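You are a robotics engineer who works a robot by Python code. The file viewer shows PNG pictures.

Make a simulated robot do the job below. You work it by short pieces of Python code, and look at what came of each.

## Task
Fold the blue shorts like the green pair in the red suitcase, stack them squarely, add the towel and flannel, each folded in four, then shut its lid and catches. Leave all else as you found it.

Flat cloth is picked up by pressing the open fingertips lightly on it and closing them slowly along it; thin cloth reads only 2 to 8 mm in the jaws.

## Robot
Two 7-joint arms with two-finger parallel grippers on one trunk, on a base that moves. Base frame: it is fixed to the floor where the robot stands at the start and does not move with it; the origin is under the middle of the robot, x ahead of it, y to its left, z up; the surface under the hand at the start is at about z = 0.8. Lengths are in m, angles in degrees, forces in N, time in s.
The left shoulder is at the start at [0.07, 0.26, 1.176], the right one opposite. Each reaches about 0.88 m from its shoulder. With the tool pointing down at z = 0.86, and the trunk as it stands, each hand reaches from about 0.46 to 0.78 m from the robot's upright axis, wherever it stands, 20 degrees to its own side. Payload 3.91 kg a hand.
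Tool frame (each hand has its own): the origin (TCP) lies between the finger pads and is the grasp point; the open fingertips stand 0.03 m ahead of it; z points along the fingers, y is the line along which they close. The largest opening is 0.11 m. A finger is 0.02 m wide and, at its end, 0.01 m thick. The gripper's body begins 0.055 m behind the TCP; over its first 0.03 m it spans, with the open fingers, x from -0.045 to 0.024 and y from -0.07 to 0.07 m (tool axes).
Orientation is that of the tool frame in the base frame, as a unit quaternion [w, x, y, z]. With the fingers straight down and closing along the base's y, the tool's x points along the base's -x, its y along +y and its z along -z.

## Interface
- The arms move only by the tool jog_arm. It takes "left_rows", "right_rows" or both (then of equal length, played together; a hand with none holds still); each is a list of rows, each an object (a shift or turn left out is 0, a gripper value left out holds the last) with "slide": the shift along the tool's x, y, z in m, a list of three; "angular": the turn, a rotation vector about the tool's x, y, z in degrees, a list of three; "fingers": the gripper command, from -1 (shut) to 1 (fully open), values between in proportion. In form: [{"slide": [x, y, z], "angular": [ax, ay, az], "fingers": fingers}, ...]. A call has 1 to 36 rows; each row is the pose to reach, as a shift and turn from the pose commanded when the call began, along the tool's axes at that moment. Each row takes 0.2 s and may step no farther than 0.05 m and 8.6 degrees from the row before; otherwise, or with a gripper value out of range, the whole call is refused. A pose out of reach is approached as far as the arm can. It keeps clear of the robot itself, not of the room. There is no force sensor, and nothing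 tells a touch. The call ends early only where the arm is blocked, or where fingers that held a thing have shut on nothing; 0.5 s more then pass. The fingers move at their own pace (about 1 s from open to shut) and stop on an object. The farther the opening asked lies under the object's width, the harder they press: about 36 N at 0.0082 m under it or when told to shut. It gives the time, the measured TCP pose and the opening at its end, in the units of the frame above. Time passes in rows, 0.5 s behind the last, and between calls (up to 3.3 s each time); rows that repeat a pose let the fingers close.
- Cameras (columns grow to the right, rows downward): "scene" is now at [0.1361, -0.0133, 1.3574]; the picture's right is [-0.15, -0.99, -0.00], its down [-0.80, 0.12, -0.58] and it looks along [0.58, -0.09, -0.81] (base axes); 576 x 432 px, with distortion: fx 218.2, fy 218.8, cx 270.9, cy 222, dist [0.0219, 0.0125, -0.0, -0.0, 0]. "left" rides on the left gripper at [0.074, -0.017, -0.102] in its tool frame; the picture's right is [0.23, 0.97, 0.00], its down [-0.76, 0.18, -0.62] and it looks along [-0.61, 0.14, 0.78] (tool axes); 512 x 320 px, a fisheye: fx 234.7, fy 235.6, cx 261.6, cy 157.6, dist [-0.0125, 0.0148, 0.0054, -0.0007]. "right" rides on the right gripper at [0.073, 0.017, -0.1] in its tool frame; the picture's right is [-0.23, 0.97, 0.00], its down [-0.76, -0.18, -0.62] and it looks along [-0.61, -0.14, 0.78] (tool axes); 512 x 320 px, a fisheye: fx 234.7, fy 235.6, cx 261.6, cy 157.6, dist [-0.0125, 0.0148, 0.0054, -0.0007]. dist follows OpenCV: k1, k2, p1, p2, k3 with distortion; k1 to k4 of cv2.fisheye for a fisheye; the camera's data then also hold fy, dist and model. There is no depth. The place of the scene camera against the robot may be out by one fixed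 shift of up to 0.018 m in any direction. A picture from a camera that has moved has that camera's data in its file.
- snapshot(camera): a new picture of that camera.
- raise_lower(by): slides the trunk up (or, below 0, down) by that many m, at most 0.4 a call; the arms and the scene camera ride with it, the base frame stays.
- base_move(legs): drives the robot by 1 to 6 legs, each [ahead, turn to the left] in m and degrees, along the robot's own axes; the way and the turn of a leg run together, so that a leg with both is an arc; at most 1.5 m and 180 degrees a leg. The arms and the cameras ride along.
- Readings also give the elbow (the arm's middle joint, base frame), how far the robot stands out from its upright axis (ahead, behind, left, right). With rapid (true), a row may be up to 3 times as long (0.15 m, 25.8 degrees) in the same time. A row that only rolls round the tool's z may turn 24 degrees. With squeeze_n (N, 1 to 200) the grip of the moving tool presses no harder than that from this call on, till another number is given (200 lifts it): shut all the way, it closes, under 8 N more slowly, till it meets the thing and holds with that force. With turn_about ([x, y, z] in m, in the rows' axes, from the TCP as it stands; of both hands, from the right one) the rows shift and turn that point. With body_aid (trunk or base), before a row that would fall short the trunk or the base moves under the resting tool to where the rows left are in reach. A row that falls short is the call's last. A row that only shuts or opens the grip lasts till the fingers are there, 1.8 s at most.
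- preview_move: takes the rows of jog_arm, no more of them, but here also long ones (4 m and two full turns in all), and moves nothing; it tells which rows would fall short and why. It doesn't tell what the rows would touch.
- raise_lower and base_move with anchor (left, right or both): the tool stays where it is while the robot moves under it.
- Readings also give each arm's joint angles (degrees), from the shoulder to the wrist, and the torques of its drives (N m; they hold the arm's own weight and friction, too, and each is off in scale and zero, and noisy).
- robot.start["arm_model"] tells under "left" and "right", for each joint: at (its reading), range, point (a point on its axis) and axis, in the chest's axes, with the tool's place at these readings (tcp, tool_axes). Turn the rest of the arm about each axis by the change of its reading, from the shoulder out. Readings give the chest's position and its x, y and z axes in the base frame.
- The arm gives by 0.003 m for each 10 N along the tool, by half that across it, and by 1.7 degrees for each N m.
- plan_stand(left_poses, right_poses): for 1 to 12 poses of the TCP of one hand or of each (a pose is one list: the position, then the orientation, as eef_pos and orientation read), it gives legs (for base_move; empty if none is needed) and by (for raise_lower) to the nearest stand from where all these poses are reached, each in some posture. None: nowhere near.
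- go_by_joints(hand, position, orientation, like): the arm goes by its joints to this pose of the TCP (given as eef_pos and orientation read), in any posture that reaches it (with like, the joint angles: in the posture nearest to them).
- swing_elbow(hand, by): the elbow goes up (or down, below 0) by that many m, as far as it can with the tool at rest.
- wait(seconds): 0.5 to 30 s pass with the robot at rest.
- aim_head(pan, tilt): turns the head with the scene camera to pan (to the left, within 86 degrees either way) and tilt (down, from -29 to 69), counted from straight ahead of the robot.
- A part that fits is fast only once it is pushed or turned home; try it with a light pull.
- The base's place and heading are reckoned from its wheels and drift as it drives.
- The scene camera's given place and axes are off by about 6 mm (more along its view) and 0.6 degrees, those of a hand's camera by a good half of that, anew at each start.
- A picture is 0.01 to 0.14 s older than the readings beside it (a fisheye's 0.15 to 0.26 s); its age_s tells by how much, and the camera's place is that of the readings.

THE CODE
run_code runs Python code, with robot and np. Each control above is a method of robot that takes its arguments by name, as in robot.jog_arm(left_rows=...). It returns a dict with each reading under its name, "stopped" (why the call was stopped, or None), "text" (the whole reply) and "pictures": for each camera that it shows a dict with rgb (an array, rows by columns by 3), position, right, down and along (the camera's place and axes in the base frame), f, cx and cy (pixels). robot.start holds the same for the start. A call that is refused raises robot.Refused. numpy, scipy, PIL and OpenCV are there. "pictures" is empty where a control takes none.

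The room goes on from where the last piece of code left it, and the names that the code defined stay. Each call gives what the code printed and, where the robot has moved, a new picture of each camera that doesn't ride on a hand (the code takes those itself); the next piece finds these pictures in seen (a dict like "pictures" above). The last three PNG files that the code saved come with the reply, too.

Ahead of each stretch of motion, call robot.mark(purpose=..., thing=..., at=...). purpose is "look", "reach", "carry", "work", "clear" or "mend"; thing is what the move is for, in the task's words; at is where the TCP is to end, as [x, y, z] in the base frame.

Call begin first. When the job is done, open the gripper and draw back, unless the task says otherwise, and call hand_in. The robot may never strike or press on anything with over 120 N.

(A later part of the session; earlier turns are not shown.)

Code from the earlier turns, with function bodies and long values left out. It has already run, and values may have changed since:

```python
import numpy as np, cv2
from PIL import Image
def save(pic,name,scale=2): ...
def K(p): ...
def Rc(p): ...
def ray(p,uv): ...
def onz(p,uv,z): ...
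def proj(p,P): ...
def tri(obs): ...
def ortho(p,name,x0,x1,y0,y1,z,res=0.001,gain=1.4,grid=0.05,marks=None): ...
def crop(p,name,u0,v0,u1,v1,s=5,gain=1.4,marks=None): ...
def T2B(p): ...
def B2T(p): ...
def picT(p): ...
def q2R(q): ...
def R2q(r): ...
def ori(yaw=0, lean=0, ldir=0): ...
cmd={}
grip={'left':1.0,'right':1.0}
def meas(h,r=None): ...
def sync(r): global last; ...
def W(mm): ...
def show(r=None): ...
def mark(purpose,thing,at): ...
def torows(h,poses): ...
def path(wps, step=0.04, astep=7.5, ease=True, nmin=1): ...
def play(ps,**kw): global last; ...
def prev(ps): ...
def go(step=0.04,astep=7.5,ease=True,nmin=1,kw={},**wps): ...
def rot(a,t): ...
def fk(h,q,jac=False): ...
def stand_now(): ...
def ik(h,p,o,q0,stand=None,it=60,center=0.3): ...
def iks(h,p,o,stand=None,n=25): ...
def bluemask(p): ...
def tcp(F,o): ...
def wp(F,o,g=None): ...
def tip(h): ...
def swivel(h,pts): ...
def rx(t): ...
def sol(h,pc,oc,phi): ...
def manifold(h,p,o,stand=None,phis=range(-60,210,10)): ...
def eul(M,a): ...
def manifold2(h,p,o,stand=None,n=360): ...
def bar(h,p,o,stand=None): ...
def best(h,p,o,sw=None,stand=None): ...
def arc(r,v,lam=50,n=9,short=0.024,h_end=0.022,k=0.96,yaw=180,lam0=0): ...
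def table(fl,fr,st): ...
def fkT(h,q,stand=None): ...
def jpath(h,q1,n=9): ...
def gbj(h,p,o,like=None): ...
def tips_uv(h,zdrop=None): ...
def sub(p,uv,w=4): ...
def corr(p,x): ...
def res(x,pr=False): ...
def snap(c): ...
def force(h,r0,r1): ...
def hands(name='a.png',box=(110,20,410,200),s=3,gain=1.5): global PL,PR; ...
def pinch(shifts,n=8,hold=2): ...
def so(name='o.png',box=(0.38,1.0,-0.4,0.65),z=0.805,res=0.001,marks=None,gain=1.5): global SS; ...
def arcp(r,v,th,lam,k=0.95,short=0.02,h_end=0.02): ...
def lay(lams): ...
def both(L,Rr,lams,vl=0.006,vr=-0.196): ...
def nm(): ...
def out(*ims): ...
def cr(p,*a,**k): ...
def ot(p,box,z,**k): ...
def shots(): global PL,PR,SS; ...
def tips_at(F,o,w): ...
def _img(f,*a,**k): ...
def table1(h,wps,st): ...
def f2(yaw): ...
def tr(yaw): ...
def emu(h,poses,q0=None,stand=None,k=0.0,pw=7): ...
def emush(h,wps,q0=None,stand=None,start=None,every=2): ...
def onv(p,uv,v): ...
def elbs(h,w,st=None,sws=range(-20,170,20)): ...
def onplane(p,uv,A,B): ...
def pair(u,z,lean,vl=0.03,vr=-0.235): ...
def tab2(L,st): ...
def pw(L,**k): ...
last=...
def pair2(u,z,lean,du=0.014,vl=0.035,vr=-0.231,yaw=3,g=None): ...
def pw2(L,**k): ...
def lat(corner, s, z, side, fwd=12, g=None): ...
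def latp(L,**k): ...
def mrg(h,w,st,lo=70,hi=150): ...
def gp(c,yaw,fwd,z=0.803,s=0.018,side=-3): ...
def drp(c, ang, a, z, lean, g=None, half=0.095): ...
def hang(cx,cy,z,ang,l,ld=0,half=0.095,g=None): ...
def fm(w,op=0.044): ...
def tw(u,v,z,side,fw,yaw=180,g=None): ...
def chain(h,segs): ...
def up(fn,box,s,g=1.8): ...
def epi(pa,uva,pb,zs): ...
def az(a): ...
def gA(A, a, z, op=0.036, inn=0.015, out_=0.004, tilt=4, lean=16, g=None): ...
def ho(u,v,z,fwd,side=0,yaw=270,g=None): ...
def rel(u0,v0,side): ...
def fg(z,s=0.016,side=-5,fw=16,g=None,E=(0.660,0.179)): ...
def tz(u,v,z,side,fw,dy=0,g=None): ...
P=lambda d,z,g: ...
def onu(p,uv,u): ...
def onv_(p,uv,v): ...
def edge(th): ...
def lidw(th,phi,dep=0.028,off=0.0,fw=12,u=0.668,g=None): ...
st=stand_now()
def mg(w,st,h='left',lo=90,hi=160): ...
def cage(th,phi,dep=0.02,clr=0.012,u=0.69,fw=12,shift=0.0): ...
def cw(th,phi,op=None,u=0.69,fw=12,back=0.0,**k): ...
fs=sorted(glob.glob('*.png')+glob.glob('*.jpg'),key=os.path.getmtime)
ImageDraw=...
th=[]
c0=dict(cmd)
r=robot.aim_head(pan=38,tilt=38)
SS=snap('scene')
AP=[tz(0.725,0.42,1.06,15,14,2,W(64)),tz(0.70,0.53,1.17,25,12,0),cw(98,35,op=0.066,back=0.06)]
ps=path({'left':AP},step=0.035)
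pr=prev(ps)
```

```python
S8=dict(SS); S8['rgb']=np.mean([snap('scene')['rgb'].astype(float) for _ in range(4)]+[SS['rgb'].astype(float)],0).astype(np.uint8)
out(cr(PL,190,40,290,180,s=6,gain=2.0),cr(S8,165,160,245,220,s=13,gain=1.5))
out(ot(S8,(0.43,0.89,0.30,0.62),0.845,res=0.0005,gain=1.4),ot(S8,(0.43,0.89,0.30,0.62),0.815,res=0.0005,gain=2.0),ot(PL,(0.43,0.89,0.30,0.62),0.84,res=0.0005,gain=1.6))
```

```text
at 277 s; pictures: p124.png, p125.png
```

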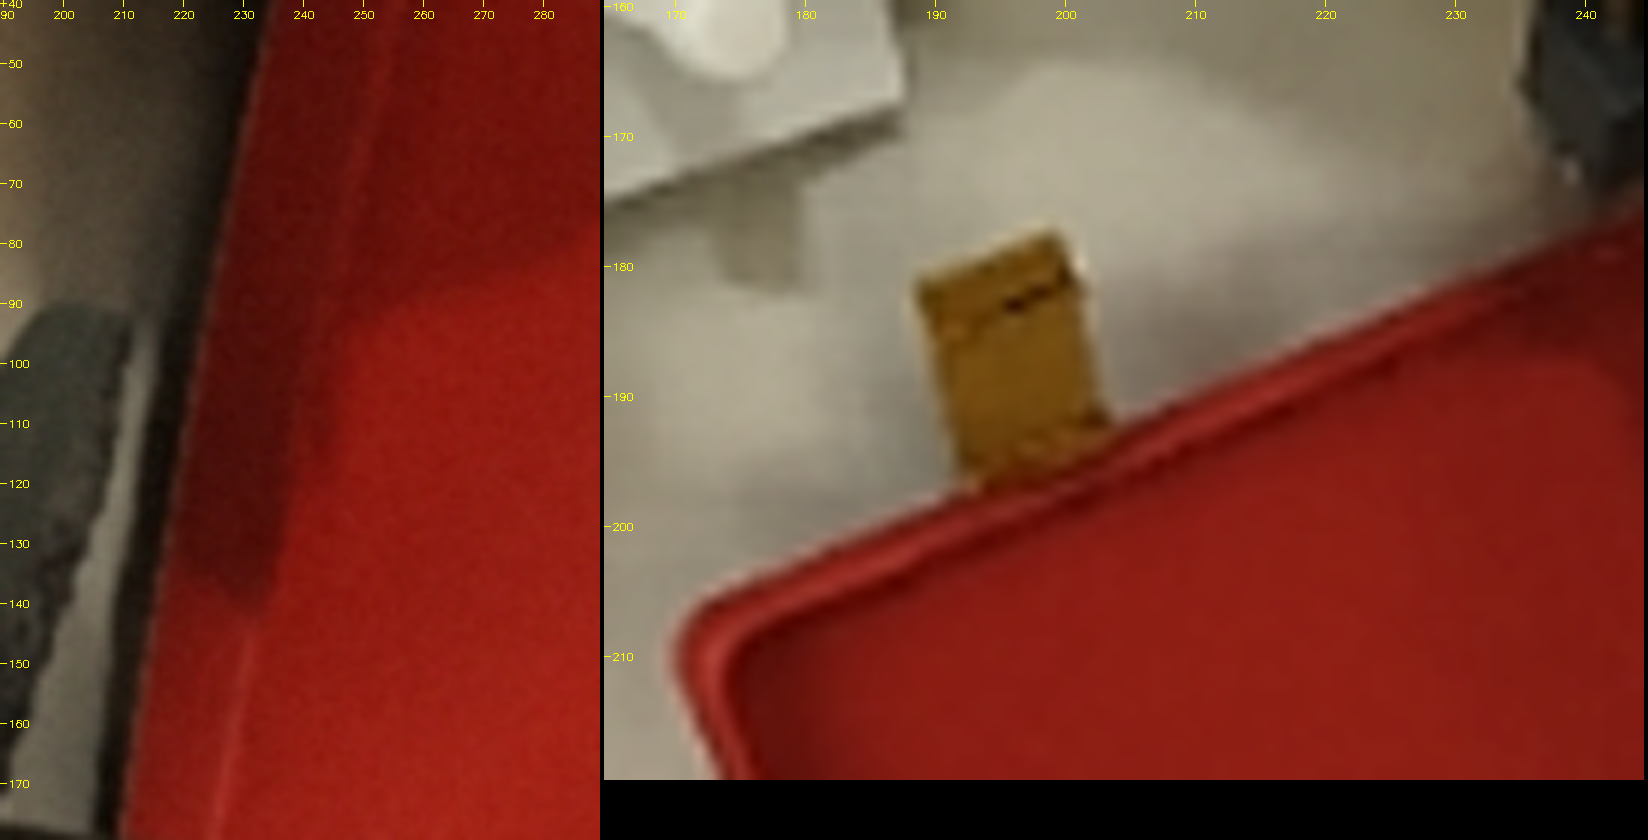

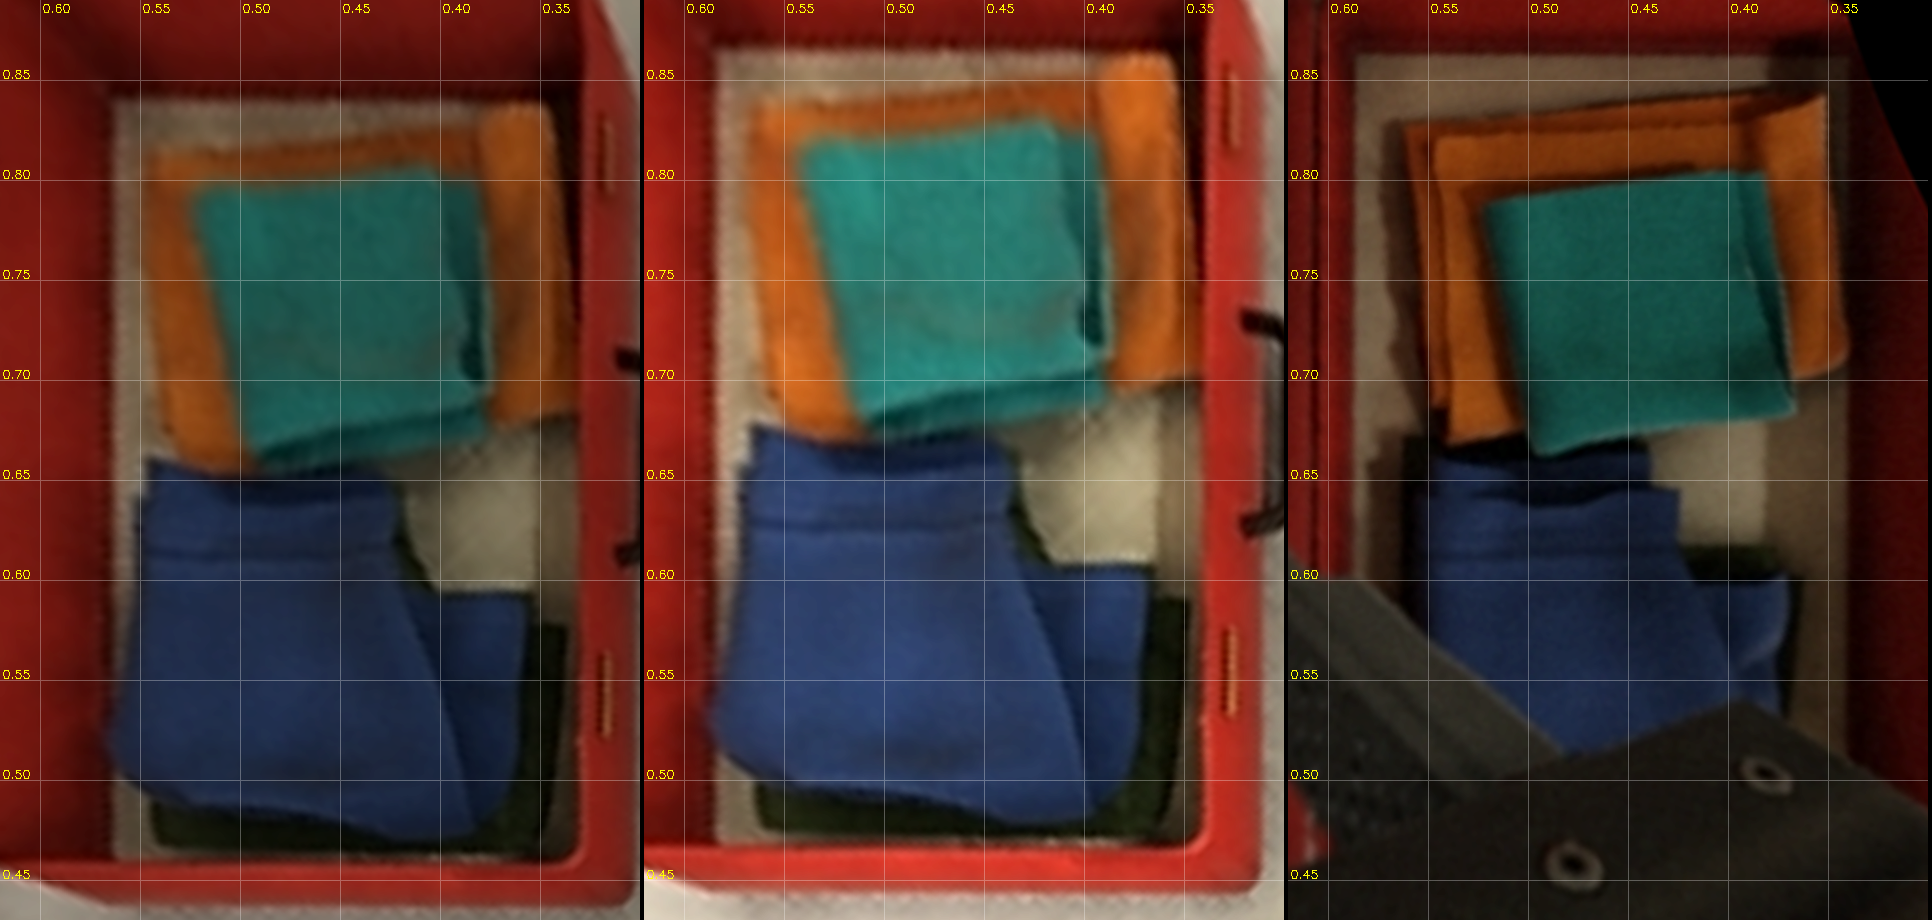

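```python
def line2(obs):
    A_=[];b_=[]
    for p,uv in obs:
        d=ray(p,[uv])[0][1:]; n=np.array([-d[1],d[0]])/np.linalg.norm(d); A_.append(n); b_.append(n@p['position'][1:])
    x=np.linalg.lstsq(np.array(A_),np.array(b_),rcond=None)[0]; return x.round(4),(np.array(A_)@x-b_).round(4)
print('back',line2([(PL,(222.5,100)),(PL,(211,170)),(PL,(234,45)),(S8,(215,187.4)),(S8,(180,202.3))]))
print('front',line2([(PL,(239,110)),(PL,(226,170)),(PL,(252,50)),(S8,(215,189.8)),(S8,(180,205.3))]))
for nm_,uv in (('back',(222.5,100)),('front',(239,110))):
    print(nm_,[onz(PL,[uv],z)[0].round(4) for z in (1.155,1.165,1.175)])
print(PL['position'])
```

```text
back (array([0.6563, 1.1734]), array([-0.    , -0.0002,  0.0003, -0.0002,  0.0002]))
front (array([0.6391, 1.1757]), array([ 0.0004, -0.0007,  0.0003, -0.0006,  0.0007]))
back [array([0.6861, 0.671 , 1.155 ]), array([0.6892, 0.663 , 1.165 ]), array([0.6924, 0.655 , 1.175 ])]
front [array([0.6831, 0.6526, 1.155 ]), array([0.6865, 0.6459, 1.165 ]), array([0.6899, 0.6391, 1.175 ])]
[0.73366727 0.55121613 1.30483801]
at 277 s; pictures: none, as the robot has not moved
```

```python
HG=np.array([0.601,0.884]); LL_=0.289; TT=0.020
w0=cw(98,35,op=0.064,shift=-0.002); print(cage(98,35,shift=-0.002))
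r0=last
go(left=[w0],step=0.02); print(force('left',r0,last)); P0=snap('left'); r0=last
DN=[cw(92,33,clr=0.014),cw(85,31,clr=0.014),cw(76,29,clr=0.014)]
ps=path({'left':DN},step=0.014); pr=prev(ps)
if 'every row' in pr['text']:
    mark('work','lid',cw(5,36)[0]); play(ps); print(force('left',r0,last)); show(); shots()
    out(cr(P0,130,20,400,220,s=3,gain=1.6),cr(PL,130,20,400,220,s=3,gain=1.6))
    out(cr(SS,150,110,350,360,s=3.5,gain=1.2))
```

```text
(array([0.6520204 , 1.13668246]), np.float64(0.05799685094472505))
[-0.3  0.4 -0.3]
9 rows: every row is in reach
[ 2.1 -0.1 -1.1]
left p [0.6843 0.5348 1.1705] err [ 0.6  0.3 -0.6] z [ 0.21  0.47 -0.86] y [-0.   -0.87 -0.48] w 0.0403 q [126.8, 36.2, -134.6, 98.7, -78.7, -2.7, -45.3] elb [0.44 0.53 1.48]
right p [ 0.6938 -0.0671  0.9148] err [ 0.   0.1 -0. ] z [ 0.11  0.04 -0.99] y [ 0.99 -0.07  0.1 ] w 0.0296 q [91.3, 18.5, -119.6, 97.2, -58.0, -8.2, -92.7] elb [ 0.63 -0.28  1.3 ]
base [0.156 0.028] 6.0 chest z 1.3025 t 280.8 stopped None
at 281 s; pictures: scene, p126.png, p127.png
```

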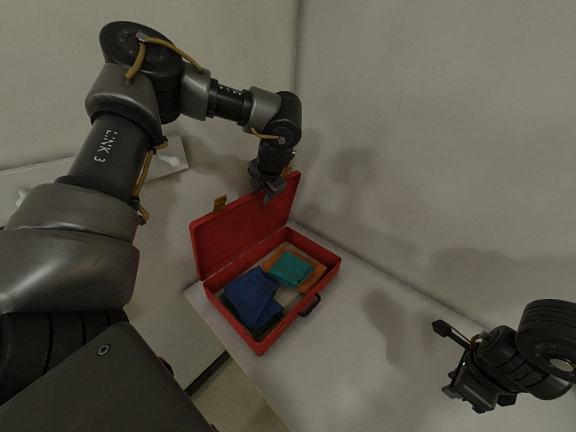

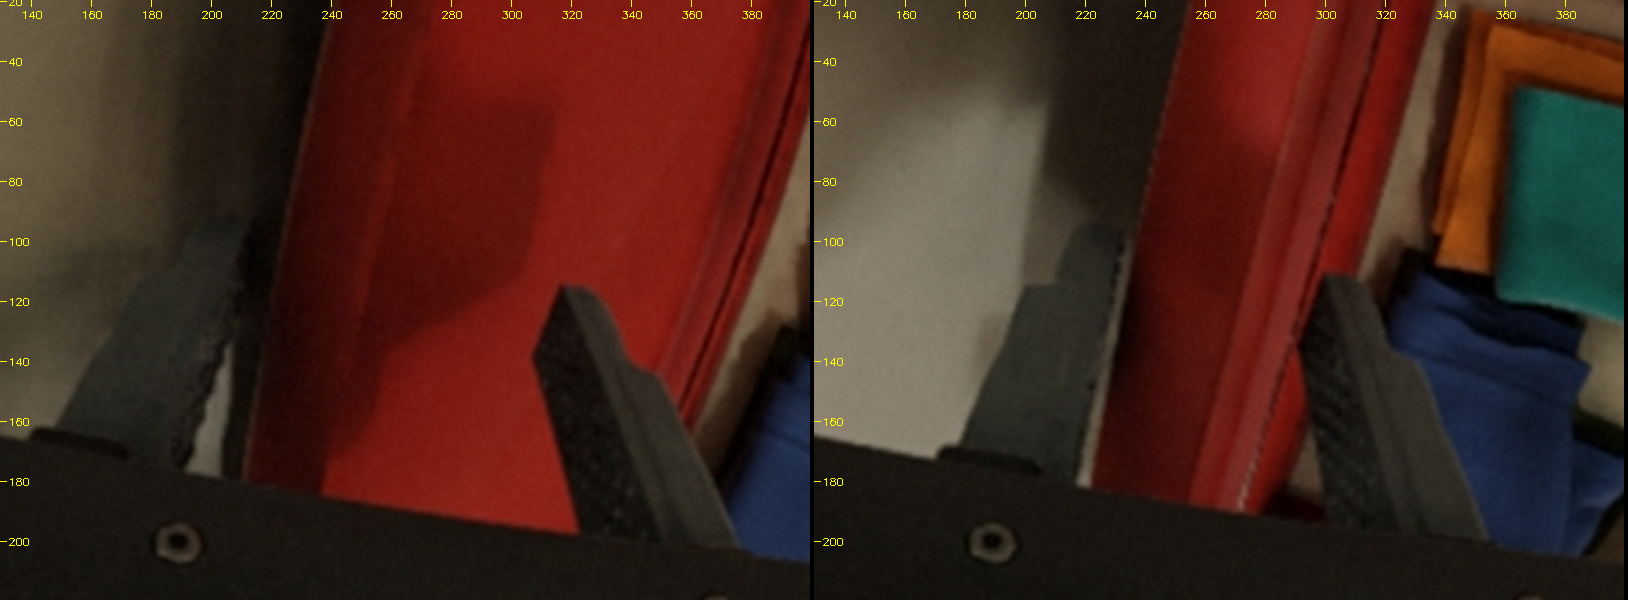

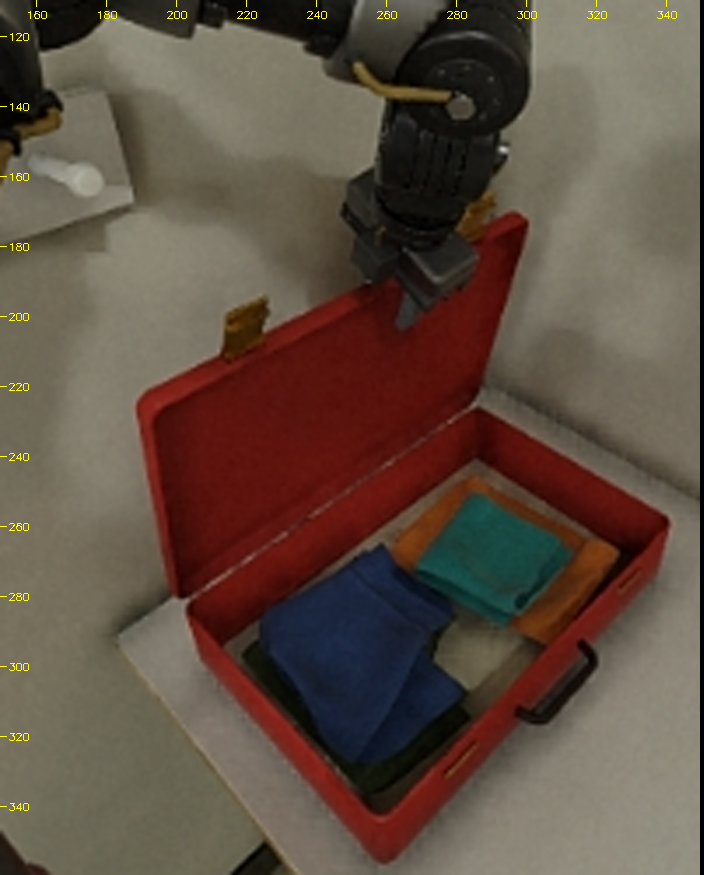

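```python
DN=[cw(t,p,clr=0.014) for t,p in ((66,28),(55,28),(44,29),(33,31),(23,33),(14,35))]
ps=path({'left':DN},step=0.025); pr=prev(ps)
if 'every row' in pr['text']:
    r0=last; play(ps); print(force('left',r0,last)); show(); shots()
    def lidm(th,us):
        t=np.radians(th); Cf=HG+LL_*np.array([-np.cos(t),np.sin(t)]); Cb=Cf+TT*np.array([np.sin(t),np.cos(t)])
        return [(u,*C) for u in us for C in (Cf,Cb)]
    out(cr(PL,0,0,512,320,s=2,gain=1.4,marks=lidm(14,(0.66,0.72,0.76))+[(u,0.313,0.88) for u in (0.66,0.72,0.76)]))
    out(cr(SS,190,200,360,370,s=6,gain=1.3,marks=lidm(14,(0.447,0.6,0.878))))
```

```text
13 rows: every row is in reach
[  5.1 -10.7  -7.6]
left p [0.6846 0.3326 0.9737] err [ 0.8 -0.6 -0.5] z [ 0.21  0.56 -0.8 ] y [-0.   -0.82 -0.57] w 0.057 q [100.8, 3.8, -136.0, 95.0, -77.0, -9.4, -9.5] elb [0.57 0.34 1.35]
right p [ 0.6941 -0.0674  0.9147] err [ 0.3 -0.3 -0.1] z [ 0.11  0.04 -0.99] y [ 0.99 -0.07  0.1 ] w 0.0296 q [91.2, 18.5, -119.6, 97.2, -58.0, -8.2, -92.7] elb [ 0.63 -0.28  1.3 ]
base [0.156 0.028] 6.0 chest z 1.3027 t 283.9 stopped None
at 284 s; pictures: scene, p128.png, p129.png
```

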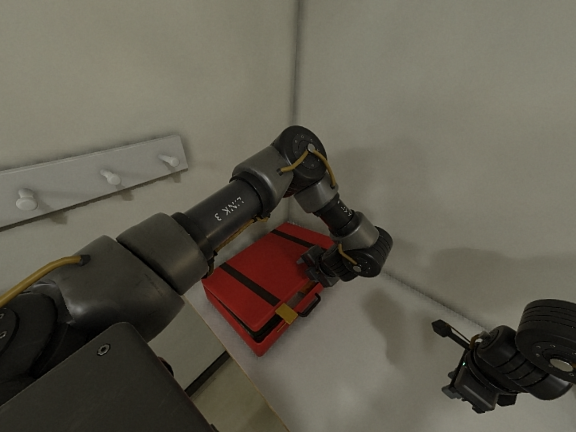

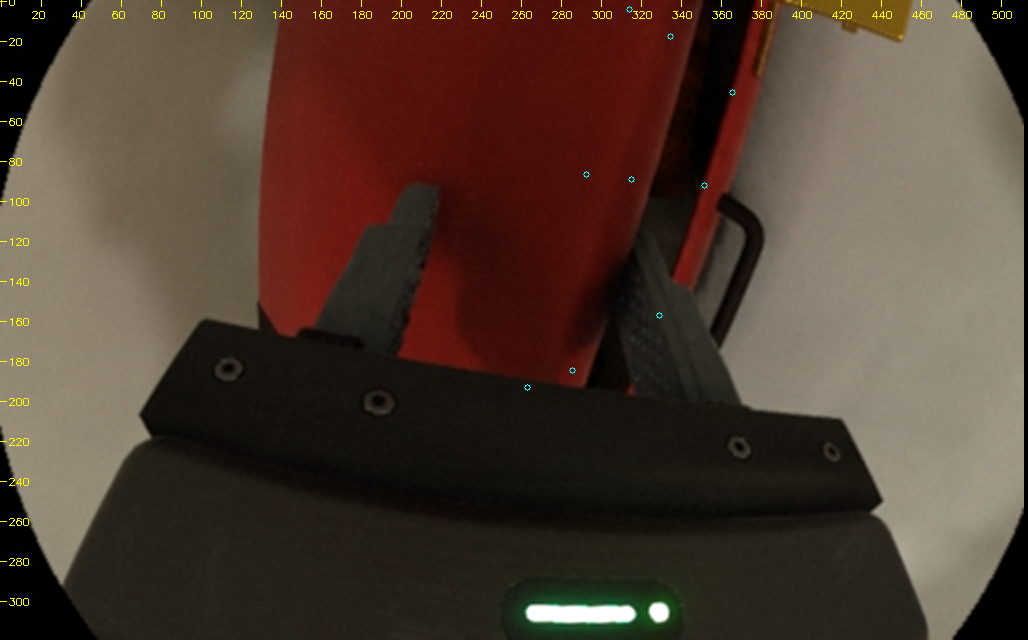

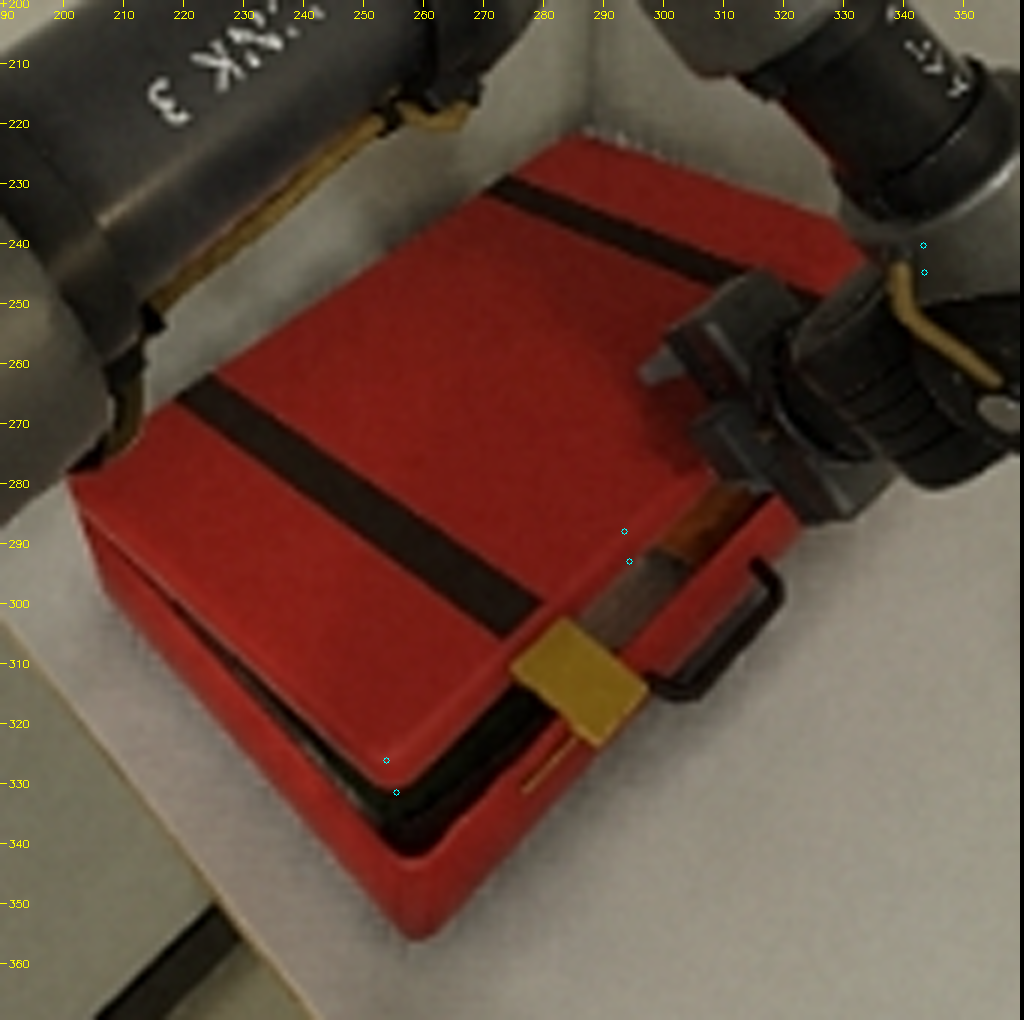

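```python
def lowtip(w):
    F=w[0]+0.03*w[1].as_matrix()[:,2]; M=w[1].as_matrix(); op=(w[2]+1)*0.055
    return (F+M[:,1]*op/2).round(4),(F+M[:,1]*(op/2+0.01)-M[:,0]*0.01).round(4),(F-M[:,1]*op/2).round(4)
print(lowtip((cmd['left'][0],cmd['left'][1],grip['left'])))
for t in (10,8,7,6,5): print(t,lowtip(cw(t,36,clr=0.014)))
def rw(u,v,z,lean=55,azm=80,g=None): return wp((u,v,z),ori(azm+180,lean,azm),g)
print(rw(0,0,0)[1].as_matrix().round(2))
for u in (0.538,0.80):
  for lean in (40,55,70):
    for azm in (55,70,85):
        print(u,lean,azm,bar('right',*rw(u,0.265,0.92,lean,azm)[:2],st),bar('right',*rw(u,0.30,0.85,lean,azm)[:2],st))
```

```text
(array([0.69  , 0.3263, 0.9335]), array([0.6802, 0.3193, 0.9261]), array([0.69  , 0.3737, 0.9667]))
10 (array([0.69  , 0.3225, 0.9139]), array([0.6802, 0.3156, 0.9063]), array([0.69  , 0.3719, 0.9498]))
8 (array([0.69  , 0.3209, 0.9039]), array([0.6802, 0.314 , 0.8964]), array([0.69  , 0.3723, 0.9413]))
7 (array([0.69  , 0.3202, 0.8989]), array([0.6802, 0.3134, 0.8914]), array([0.69  , 0.3726, 0.937 ]))
6 (array([0.69  , 0.3197, 0.8939]), array([0.6802, 0.3128, 0.8864]), array([0.69  , 0.3732, 0.9328]))
5 (array([0.69  , 0.3192, 0.8889]), array([0.6802, 0.3123, 0.8813]), array([0.69  , 0.3738, 0.9286]))
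[[ 0.1   0.98  0.14]
 [ 0.56 -0.17  0.81]
 [ 0.82  0.   -0.57]]
0.538 40 55 ........04444555443100..... .......01.4555544320.......
0.538 40 70 ......01234566666654210.... ......0024455555543210.....
0.538 40 85 .........024677777654220... .......134455666554321.....
0.538 55 55 .....0133..37888876431..... ......120.03677665431......
0.538 55 70 .......2477999999876520.... .....01..2478888765531.....
0.538 55 85 .....024578999999997410.... .....0..23678888876531.....
0.538 70 55 .....121...0135787641...... .....121...1467765531......
0.538 70 70 ....0...01357999997420..... .....11...13689887742......
0.538 70 85 ......013568999999762...... .....10..025799998742......
0.8 40 55 .......0233445555444321.... .........00000.............
0.8 40 70 ........223344444444330.... ...........................
0.8 40 85 .....00..........22222..... ...........................
0.8 55 55 ......0.24567777776652..... .........2233344333220.....
0.8 55 70 .....0.024566777777642..... .............122222220.....
0.8 55 85 ...0111.....3455555541..... ...........................
0.8 70 55 .....00.04677888887741..... ......00.1333444433320.....
0.8 70 70 ....010.03578888887740..... ...........................
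0.8 70 85 .0..........456666654...... ...........................
at 284 s; pictures: none, as the robot has not moved
```

```python
w6=cw(6,36,clr=0.014)
DN=[cw(10,36,clr=0.014),w6,(w6[0]+[0,-0.008,0.0],w6[1],w6[2]),(w6[0]+[0,-0.02,0.002],w6[1],w6[2])]
ps=path({'left':DN},step=0.008); pr=prev(ps)
if 'every row' in pr['text']:
    r0=last; play(ps); print(force('left',r0,last)); show(); shots()
    out(cr(PL,0,0,512,320,s=2,gain=1.4,marks=lidm(0,(0.66,0.72,0.76))))
    out(cr(SS,190,200,360,370,s=6,gain=1.3,marks=lidm(0,(0.447,0.6,0.878))))
```

```text
9 rows: every row is in reach
[-1.   2.4  0.7]
left p [0.684  0.3089 0.9384] err [ 0.3 -0.2 -0.7] z [ 0.21  0.57 -0.79] y [-0.   -0.81 -0.59] w 0.0669 q [95.6, -0.6, -136.5, 89.4, -77.4, -10.4, -8.4] elb [0.58 0.31 1.32]
right p [ 0.6939 -0.0669  0.9147] err [ 0.1  0.2 -0.1] z [ 0.11  0.04 -0.99] y [ 0.99 -0.07  0.1 ] w 0.0296 q [91.2, 18.5, -119.6, 97.2, -58.0, -8.2, -92.7] elb [ 0.63 -0.28  1.3 ]
base [0.156 0.028] 6.0 chest z 1.3027 t 286.0 stopped None
at 286 s; pictures: scene, p130.png, p131.png
```

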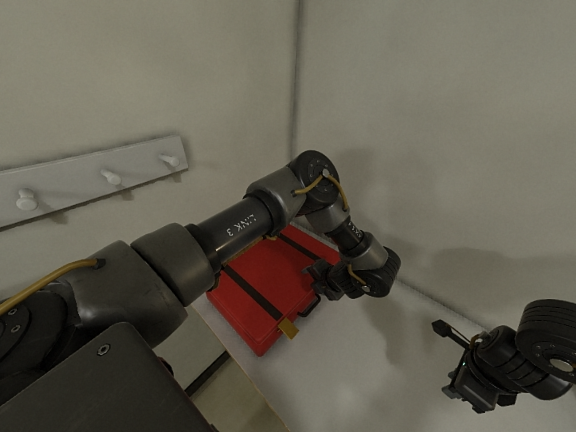

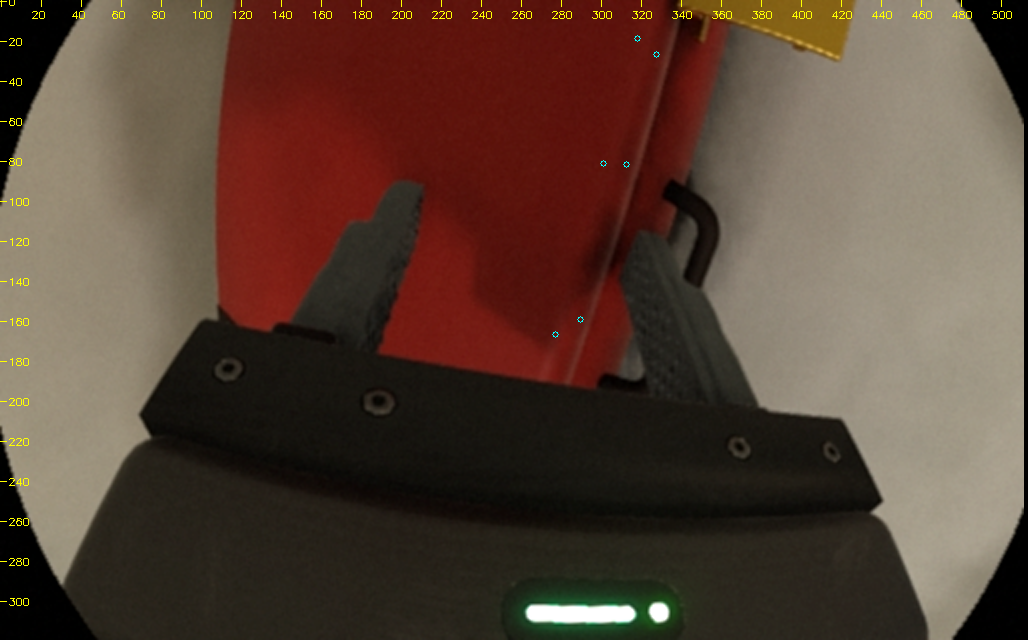

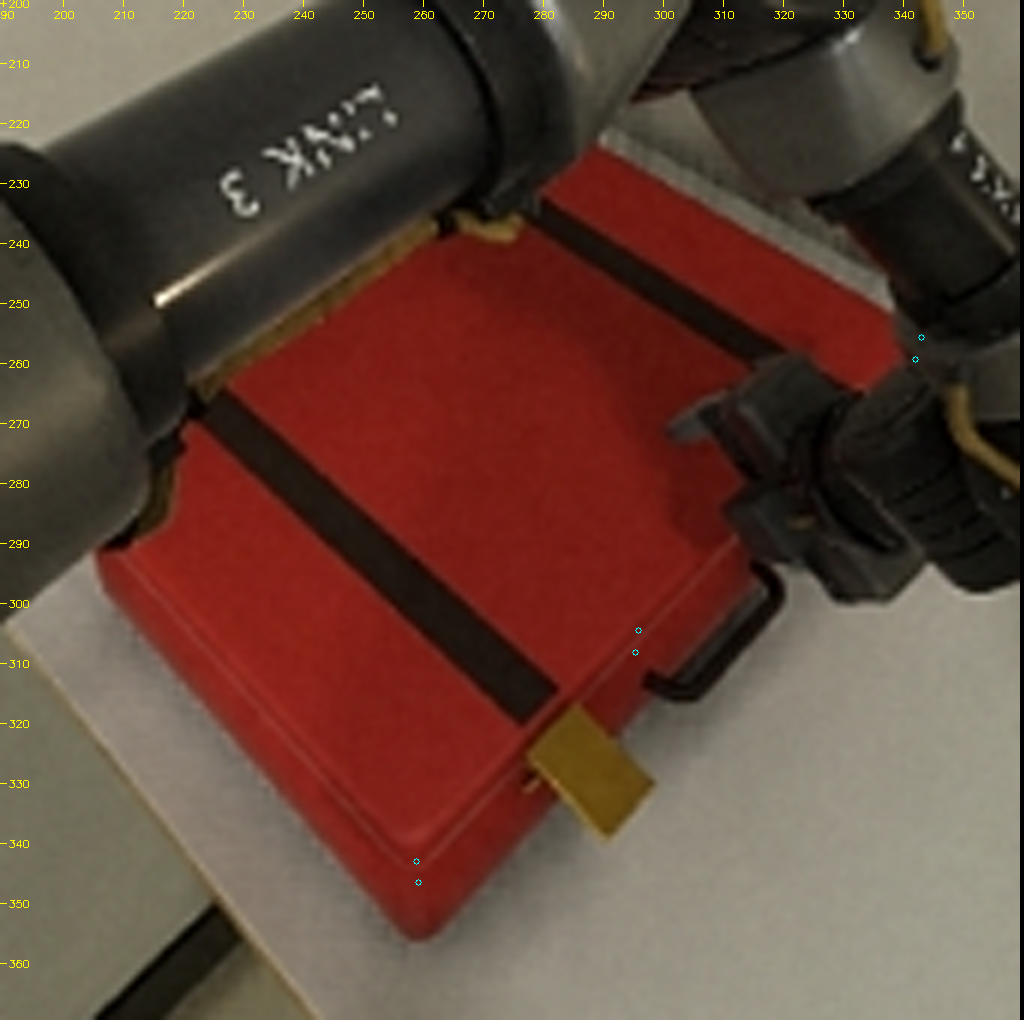

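```python
for z in (0.885,0.895,0.905):
    print(z,onz(SS,[(277.5,325),(285,317),(290.7,339.5),(298.5,330)],z).round(3).tolist(), onz(PL,[(420,30),(339,6)],z).round(3).tolist())
print('lid top corner',onz(SS,[(259,339.5),(277,320),(282.5,314)],0.903).round(3), line2([(PL,(309,120)),(PL,(332,25)),(SS,(295,306.5)),(SS,(270,334))]))
out(cr(PL,320,0,440,60,s=8,gain=1.5),cr(SS,265,305,305,350,s=16,gain=1.3))
PRS=tz(0.665,0.385,0.925,0,10,0,-1)
LP=[tz(0.685,0.335,0.955,26,12,0,W(30)),tz(0.67,0.37,0.945,8,10,0,-1),PRS]
emush('left',LP,every=2)
RP=[rw(0.62,0.06,0.91,25,62,-1),rw(0.555,0.20,0.935,45,72),rw(0.538,0.258,0.925,50,75)]
q=emush('right',RP,every=2)
pr=prev(path({'left':LP,'right':RP}))
```

```text
0.885 [[0.523, 0.316, 0.885], [0.556, 0.316, 0.885], [0.519, 0.263, 0.885], [0.554, 0.264, 0.885]] [[0.775, 0.254, 0.885], [0.776, 0.308, 0.885]]
0.895 [[0.519, 0.313, 0.895], [0.552, 0.313, 0.895], [0.515, 0.261, 0.895], [0.55, 0.261, 0.895]] [[0.773, 0.254, 0.895], [0.773, 0.304, 0.895]]
0.905 [[0.515, 0.309, 0.905], [0.547, 0.31, 0.905], [0.512, 0.258, 0.905], [0.546, 0.259, 0.905]] [[0.77, 0.254, 0.905], [0.77, 0.301, 0.905]]
lid top corner [[0.454 0.319 0.903]
 [0.526 0.321 0.903]
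 [0.55  0.322 0.903]] (array([0.1844, 1.2701]), array([-0.0006,  0.0032, -0.0018, -0.0008]))
[0.68 0.31 0.96] [  99.    3. -134.   95.  -76.  -10.   -9.] elb [0.57 0.34 1.34] w5 [0.64 0.18 1.19] err 0.000
[0.67 0.34 0.98] [ 103.   19. -130.  103.  -67.  -10.  -16.] elb [0.55 0.43 1.37] w5 [0.63 0.26 1.23] err 0.000
[0.66 0.38 0.96] [ 101.   35. -127.  104.  -56.   -8.  -29.] elb [0.5  0.52 1.35] w5 [0.63 0.37 1.23] err 0.000
[0.66 0.38 0.95] [ 100.   38. -126.  103.  -54.   -8.  -33.] elb [0.49 0.54 1.34] w5 [0.62 0.39 1.22] err 0.000
[ 0.68 -0.06  0.92] [  90.   19. -118.   99.  -57.  -10.  -89.] elb [ 0.63 -0.28  1.29] w5 [ 0.67 -0.08  1.18] err 0.000
[ 0.65 -0.01  0.93] [  88.   20. -113.  107.  -54.  -17.  -74.] elb [ 0.63 -0.28  1.28] w5 [ 0.63 -0.07  1.18] err 0.000
[0.61 0.05 0.94] [  84.   17. -109.  113.  -51.  -28.  -59.] elb [ 0.63 -0.27  1.25] w5 [ 0.6  -0.05  1.18] err 0.000
[0.58 0.11 0.95] [  80.   14. -107.  116.  -43.  -37.  -65.] elb [ 0.62 -0.24  1.23] w5 [ 0.57 -0.02  1.17] err 0.000
[0.55 0.18 0.96] [  74.    9. -106.  113.  -30.  -43.  -79.] elb [ 0.61 -0.21  1.19] w5 [0.54 0.01 1.14] err 0.000
[0.53 0.24 0.94] [  69.    4. -107.  106.  -21.  -42.  -90.] elb [ 0.6  -0.18  1.16] w5 [0.53 0.04 1.1 ] err 0.000
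11 rows: every row is in reach
at 286 s; pictures: scene, p132.png
```

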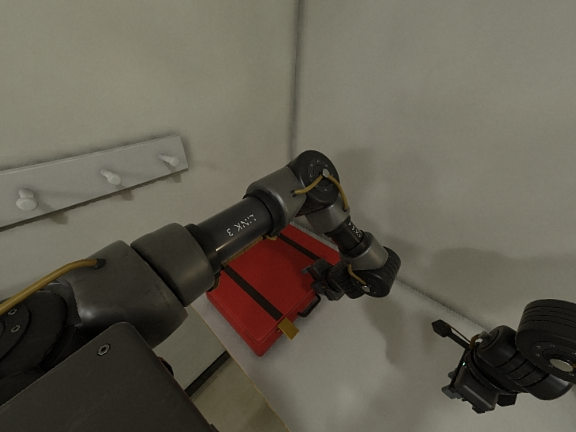

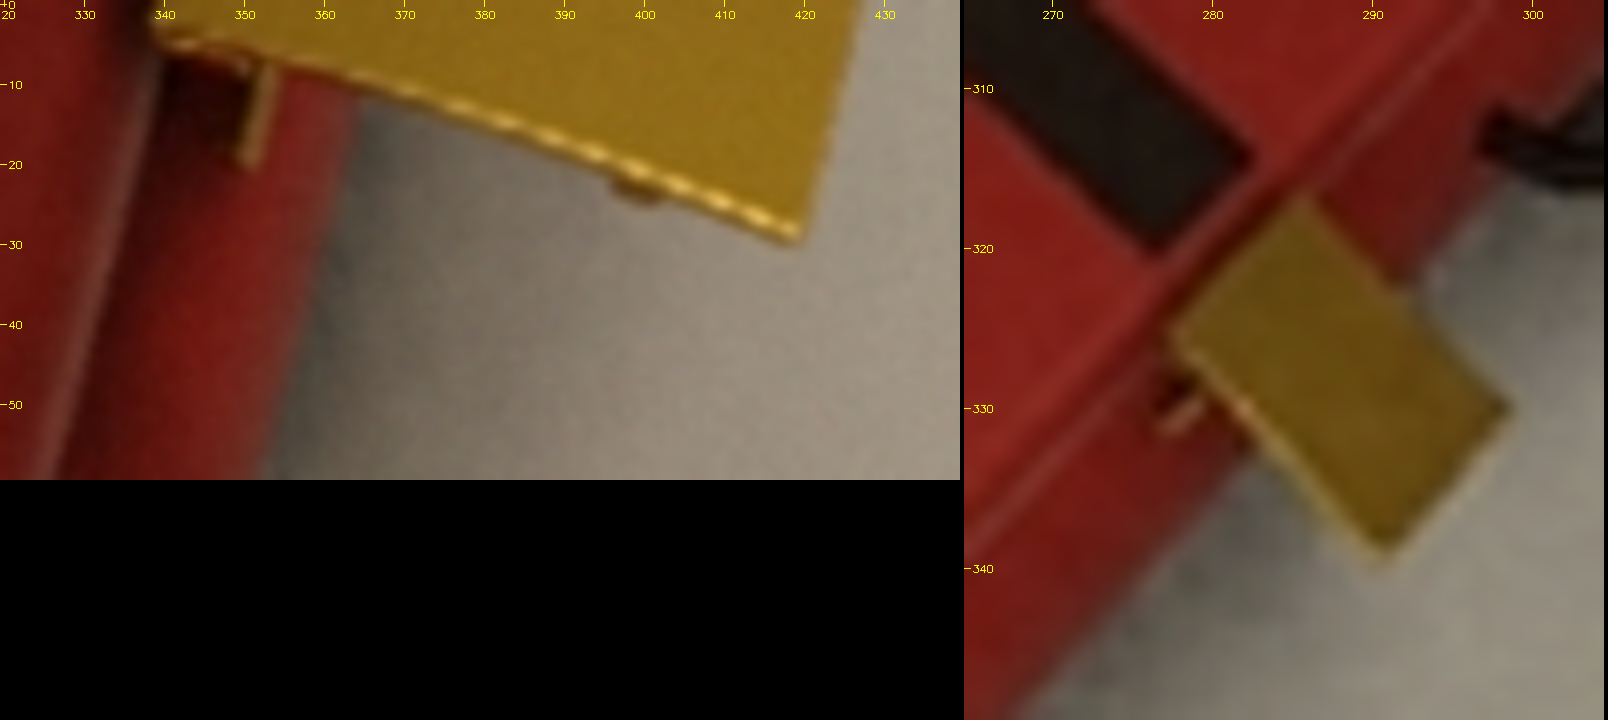

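```python
LP=[tz(0.685,0.335,0.955,28,12,0,W(30)),tz(0.67,0.37,0.945,15,10,0,-1),tz(0.665,0.38,0.912,10,10,0,-1)]
RP=[rw(0.62,0.05,0.91,25,62,-1),rw(0.555,0.19,0.935,45,72),rw(0.534,0.262,0.922,50,78)]
emush('left',LP,every=3)
ps=path({'left':LP,'right':RP}); pr=prev(ps)
if 'every row' in pr['text']:
    mark('reach','catches',RP[-1][0]); play(ps); r0=last; show()
    mark('work','lid',tz(0.665,0.38,0.899,10,10)[0])
    go(left=[tz(0.665,0.38,0.899,10,10,0,-1)],step=0.005); print(force('left',r0,last)); show(); shots()
    fl=[(u,v,0.895) for u in (0.517,0.551) for v in (0.258,0.308)]
    out(cr(PR,100,0,420,200,s=3,gain=1.4,marks=fl),cr(SS,220,230,360,380,s=5,gain=1.3,marks=fl))
```

```text
[0.68 0.31 0.97] [ 100.    3. -134.   95.  -76.  -10.   -8.] elb [0.57 0.34 1.35] w5 [0.64 0.17 1.19] err 0.000
[0.66 0.37 0.96] [ 102.   27. -130.  104.  -62.  -11.  -22.] elb [0.53 0.48 1.35] w5 [0.63 0.32 1.22] err 0.000
[0.66 0.37 0.94] [  99.   29. -129.  103.  -59.  -13.  -25.] elb [0.52 0.49 1.34] w5 [0.63 0.34 1.2 ] err 0.000
11 rows: every row is in reach
left p [0.6606 0.3745 0.941 ] err [ 0.8 -0.4 -0.1] z [ 0.17  0.17 -0.97] y [-0.   -0.98 -0.18] w 0.0 q [96.3, 30.7, -124.4, 102.0, -62.9, -14.2, -27.0] elb [0.52 0.5  1.32]
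right p [0.5295 0.2398 0.941 ] err [ 0.3  0.3 -0.3] z [ 0.16  0.75 -0.64] y [ 0.98 -0.21  0.  ] w 0.0 q [69.4, 2.9, -108.1, 104.8, -19.5, -38.6, -91.7] elb [ 0.6  -0.17  1.16]
base [0.156 0.028] 6.0 chest z 1.305 t 288.7 stopped None
[-3.6  4.1 27.6]
left p [0.66   0.3755 0.9387] err [ 0.2  0.6 10.6] z [ 0.18  0.18 -0.97] y [-0.   -0.98 -0.18] w 0.0 q [95.7, 30.5, -124.5, 101.4, -62.7, -14.7, -27.4] elb [0.52 0.5  1.32]
right p [0.5276 0.2393 0.9416] err [-1.6 -0.2  0.3] z [ 0.16  0.75 -0.64] y [ 0.98 -0.21  0.  ] w 0.0 q [69.3, 2.9, -108.2, 104.8, -19.3, -38.5, -91.9] elb [ 0.6  -0.17  1.16]
base [0.156 0.028] 6.0 chest z 1.3053 t 289.7 stopped None
at 290 s; pictures: scene, p133.png
```

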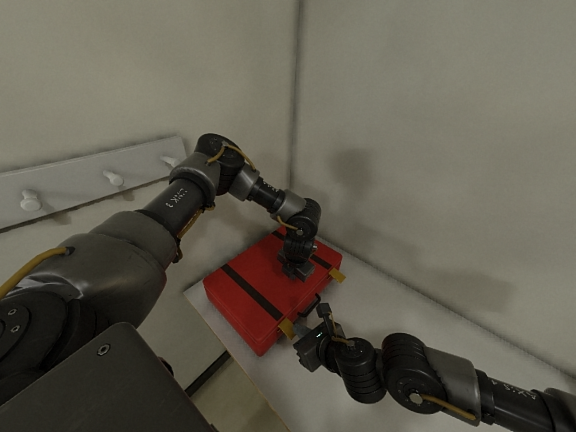

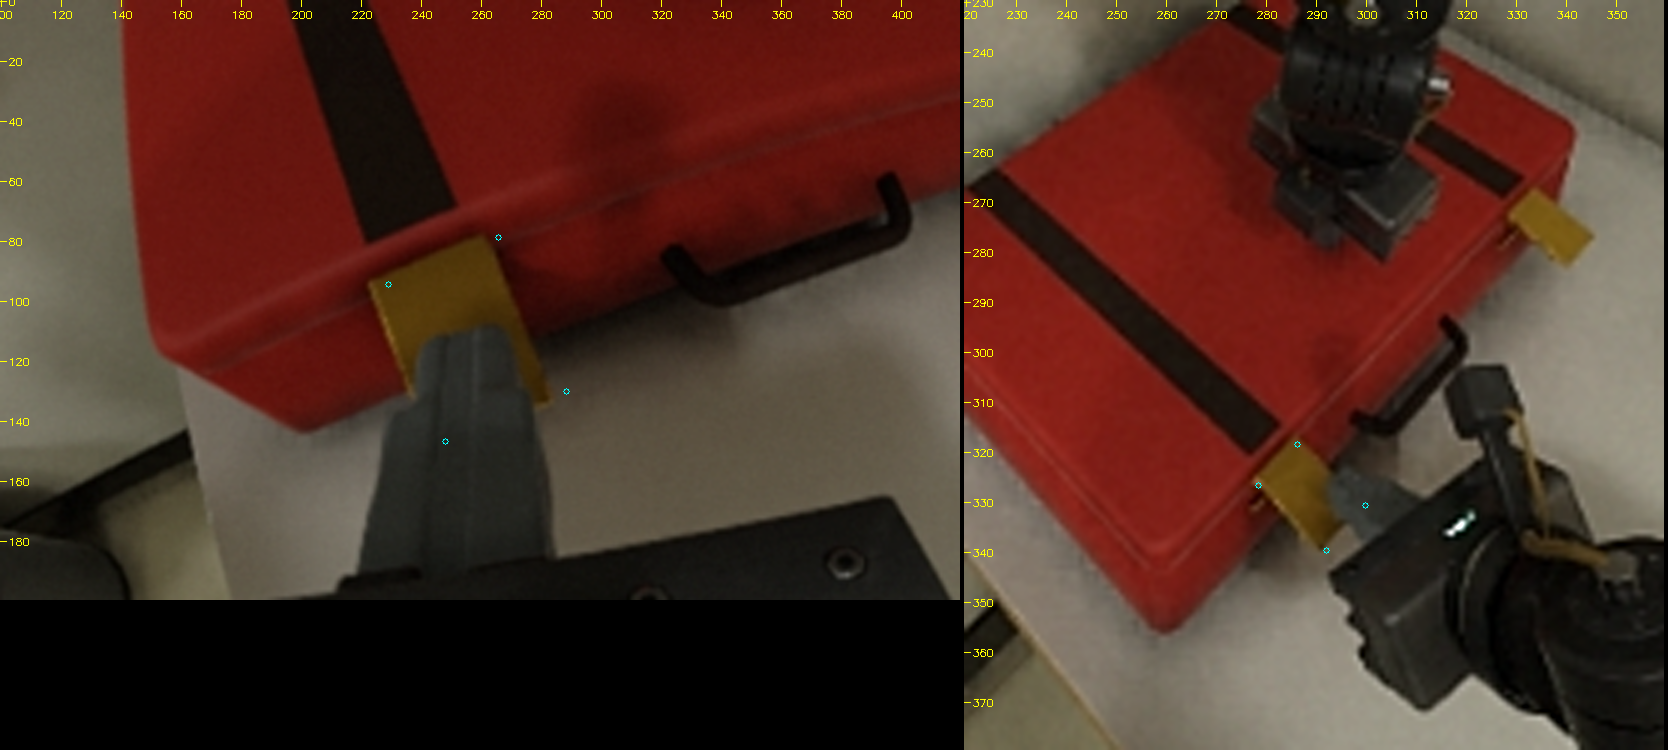

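```python
ARC=[(0.274,0.906),(0.277,0.888),(0.281,0.868),(0.287,0.856),(0.296,0.852)]
RP=[rw(0.532,v,z,50,78) for v,z in ARC]
ps=path({'right':RP},step=0.010); pr=prev(ps)
if 'every row' in pr['text']:
    mark('work','catches',RP[-1][0]); r0=last; play(ps); print(force('right',r0,last)); show(); shots()
    out(cr(PR,130,20,400,200,s=3.5,gain=1.6),cr(SS,240,290,320,370,s=8,gain=1.3))
```

```text
10 rows: every row is in reach
[ -0.8 -14.    1.5]
left p [0.6601 0.3753 0.9386] err [ 0.3  0.5 10.5] z [ 0.18  0.18 -0.97] y [-0.   -0.98 -0.19] w 0.0 q [95.7, 30.4, -124.5, 101.3, -62.9, -14.7, -27.3] elb [0.52 0.5  1.32]
right p [0.5261 0.2684 0.8708] err [-1.1 -5.1 -0.5] z [ 0.16  0.74 -0.65] y [ 0.98 -0.21  0.  ] w 0.0 q [61.8, -2.1, -112.5, 90.8, -10.8, -33.7, -100.8] elb [ 0.57 -0.15  1.12]
base [0.156 0.028] 6.0 chest z 1.305 t 292.2 stopped None
at 292 s; pictures: scene, p134.png
```

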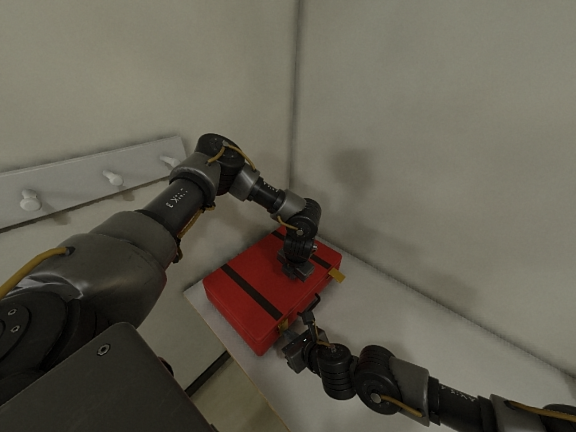

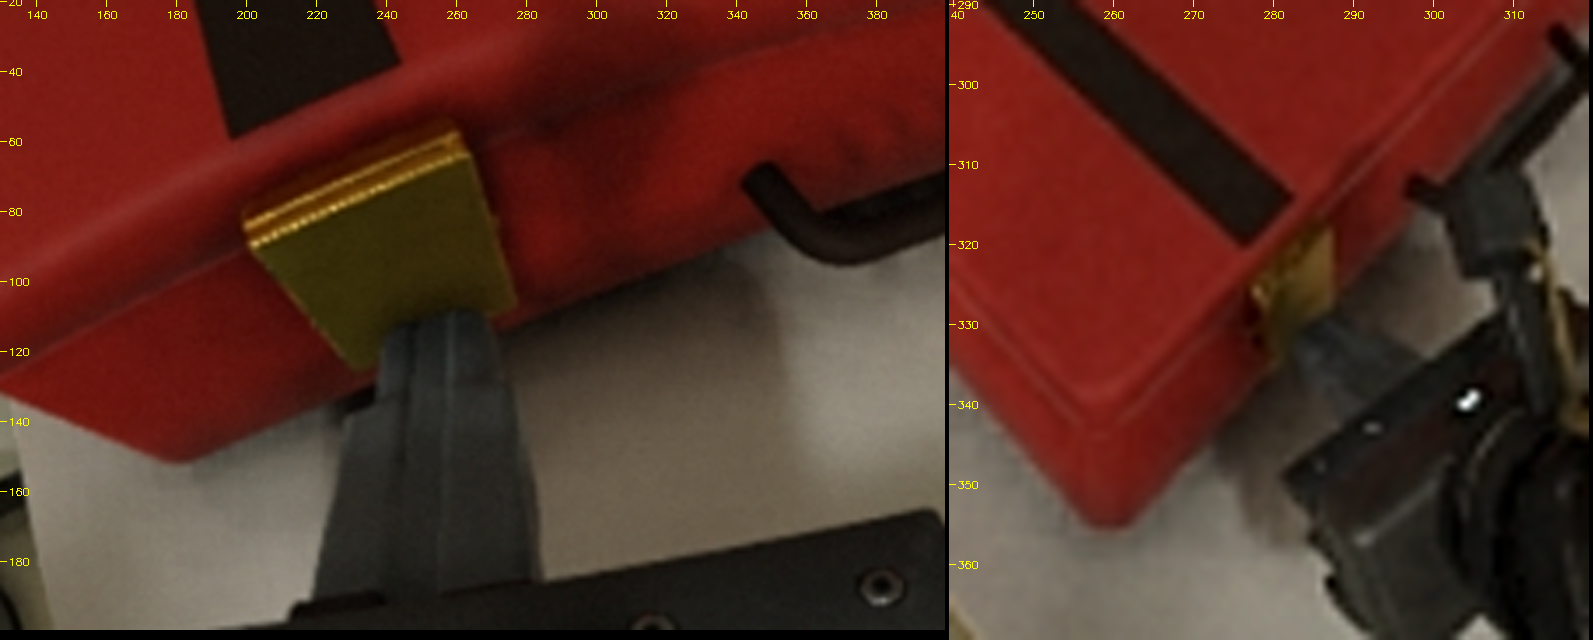

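```python
P0=PR; S9=SS; t_before=tip('right')
go(right=[rw(0.532,0.304,0.852,50,78)],step=0.003); print(force('right',r0,last),t_before,tip('right')); show(); shots()
out(cr(P0,170,30,320,150,s=6,gain=1.7),cr(PR,170,30,320,150,s=6,gain=1.7))
out(cr(S9,240,290,320,370,s=8,gain=1.3),cr(SS,240,290,320,370,s=8,gain=1.3))
```

```text
[ -2.6 -29.4   1.7] [0.53103009 0.29075062 0.85135127] [0.53232448 0.29154365 0.85020331]
left p [0.66   0.3751 0.9386] err [ 0.2  0.2 10.5] z [ 0.17  0.19 -0.97] y [-0.   -0.98 -0.19] w 0.0 q [95.7, 30.4, -124.7, 101.2, -63.0, -14.8, -27.3] elb [0.52 0.5  1.32]
right p [0.5272 0.2694 0.8698] err [  0.  -12.1  -1.5] z [ 0.17  0.74 -0.65] y [ 0.98 -0.22  0.01] w 0.0 q [61.9, -2.7, -112.3, 90.0, -11.7, -33.8, -100.3] elb [ 0.57 -0.14  1.12]
base [0.156 0.028] 5.9 chest z 1.305 t 293.2 stopped None
at 293 s; pictures: scene, p135.png, p136.png
```

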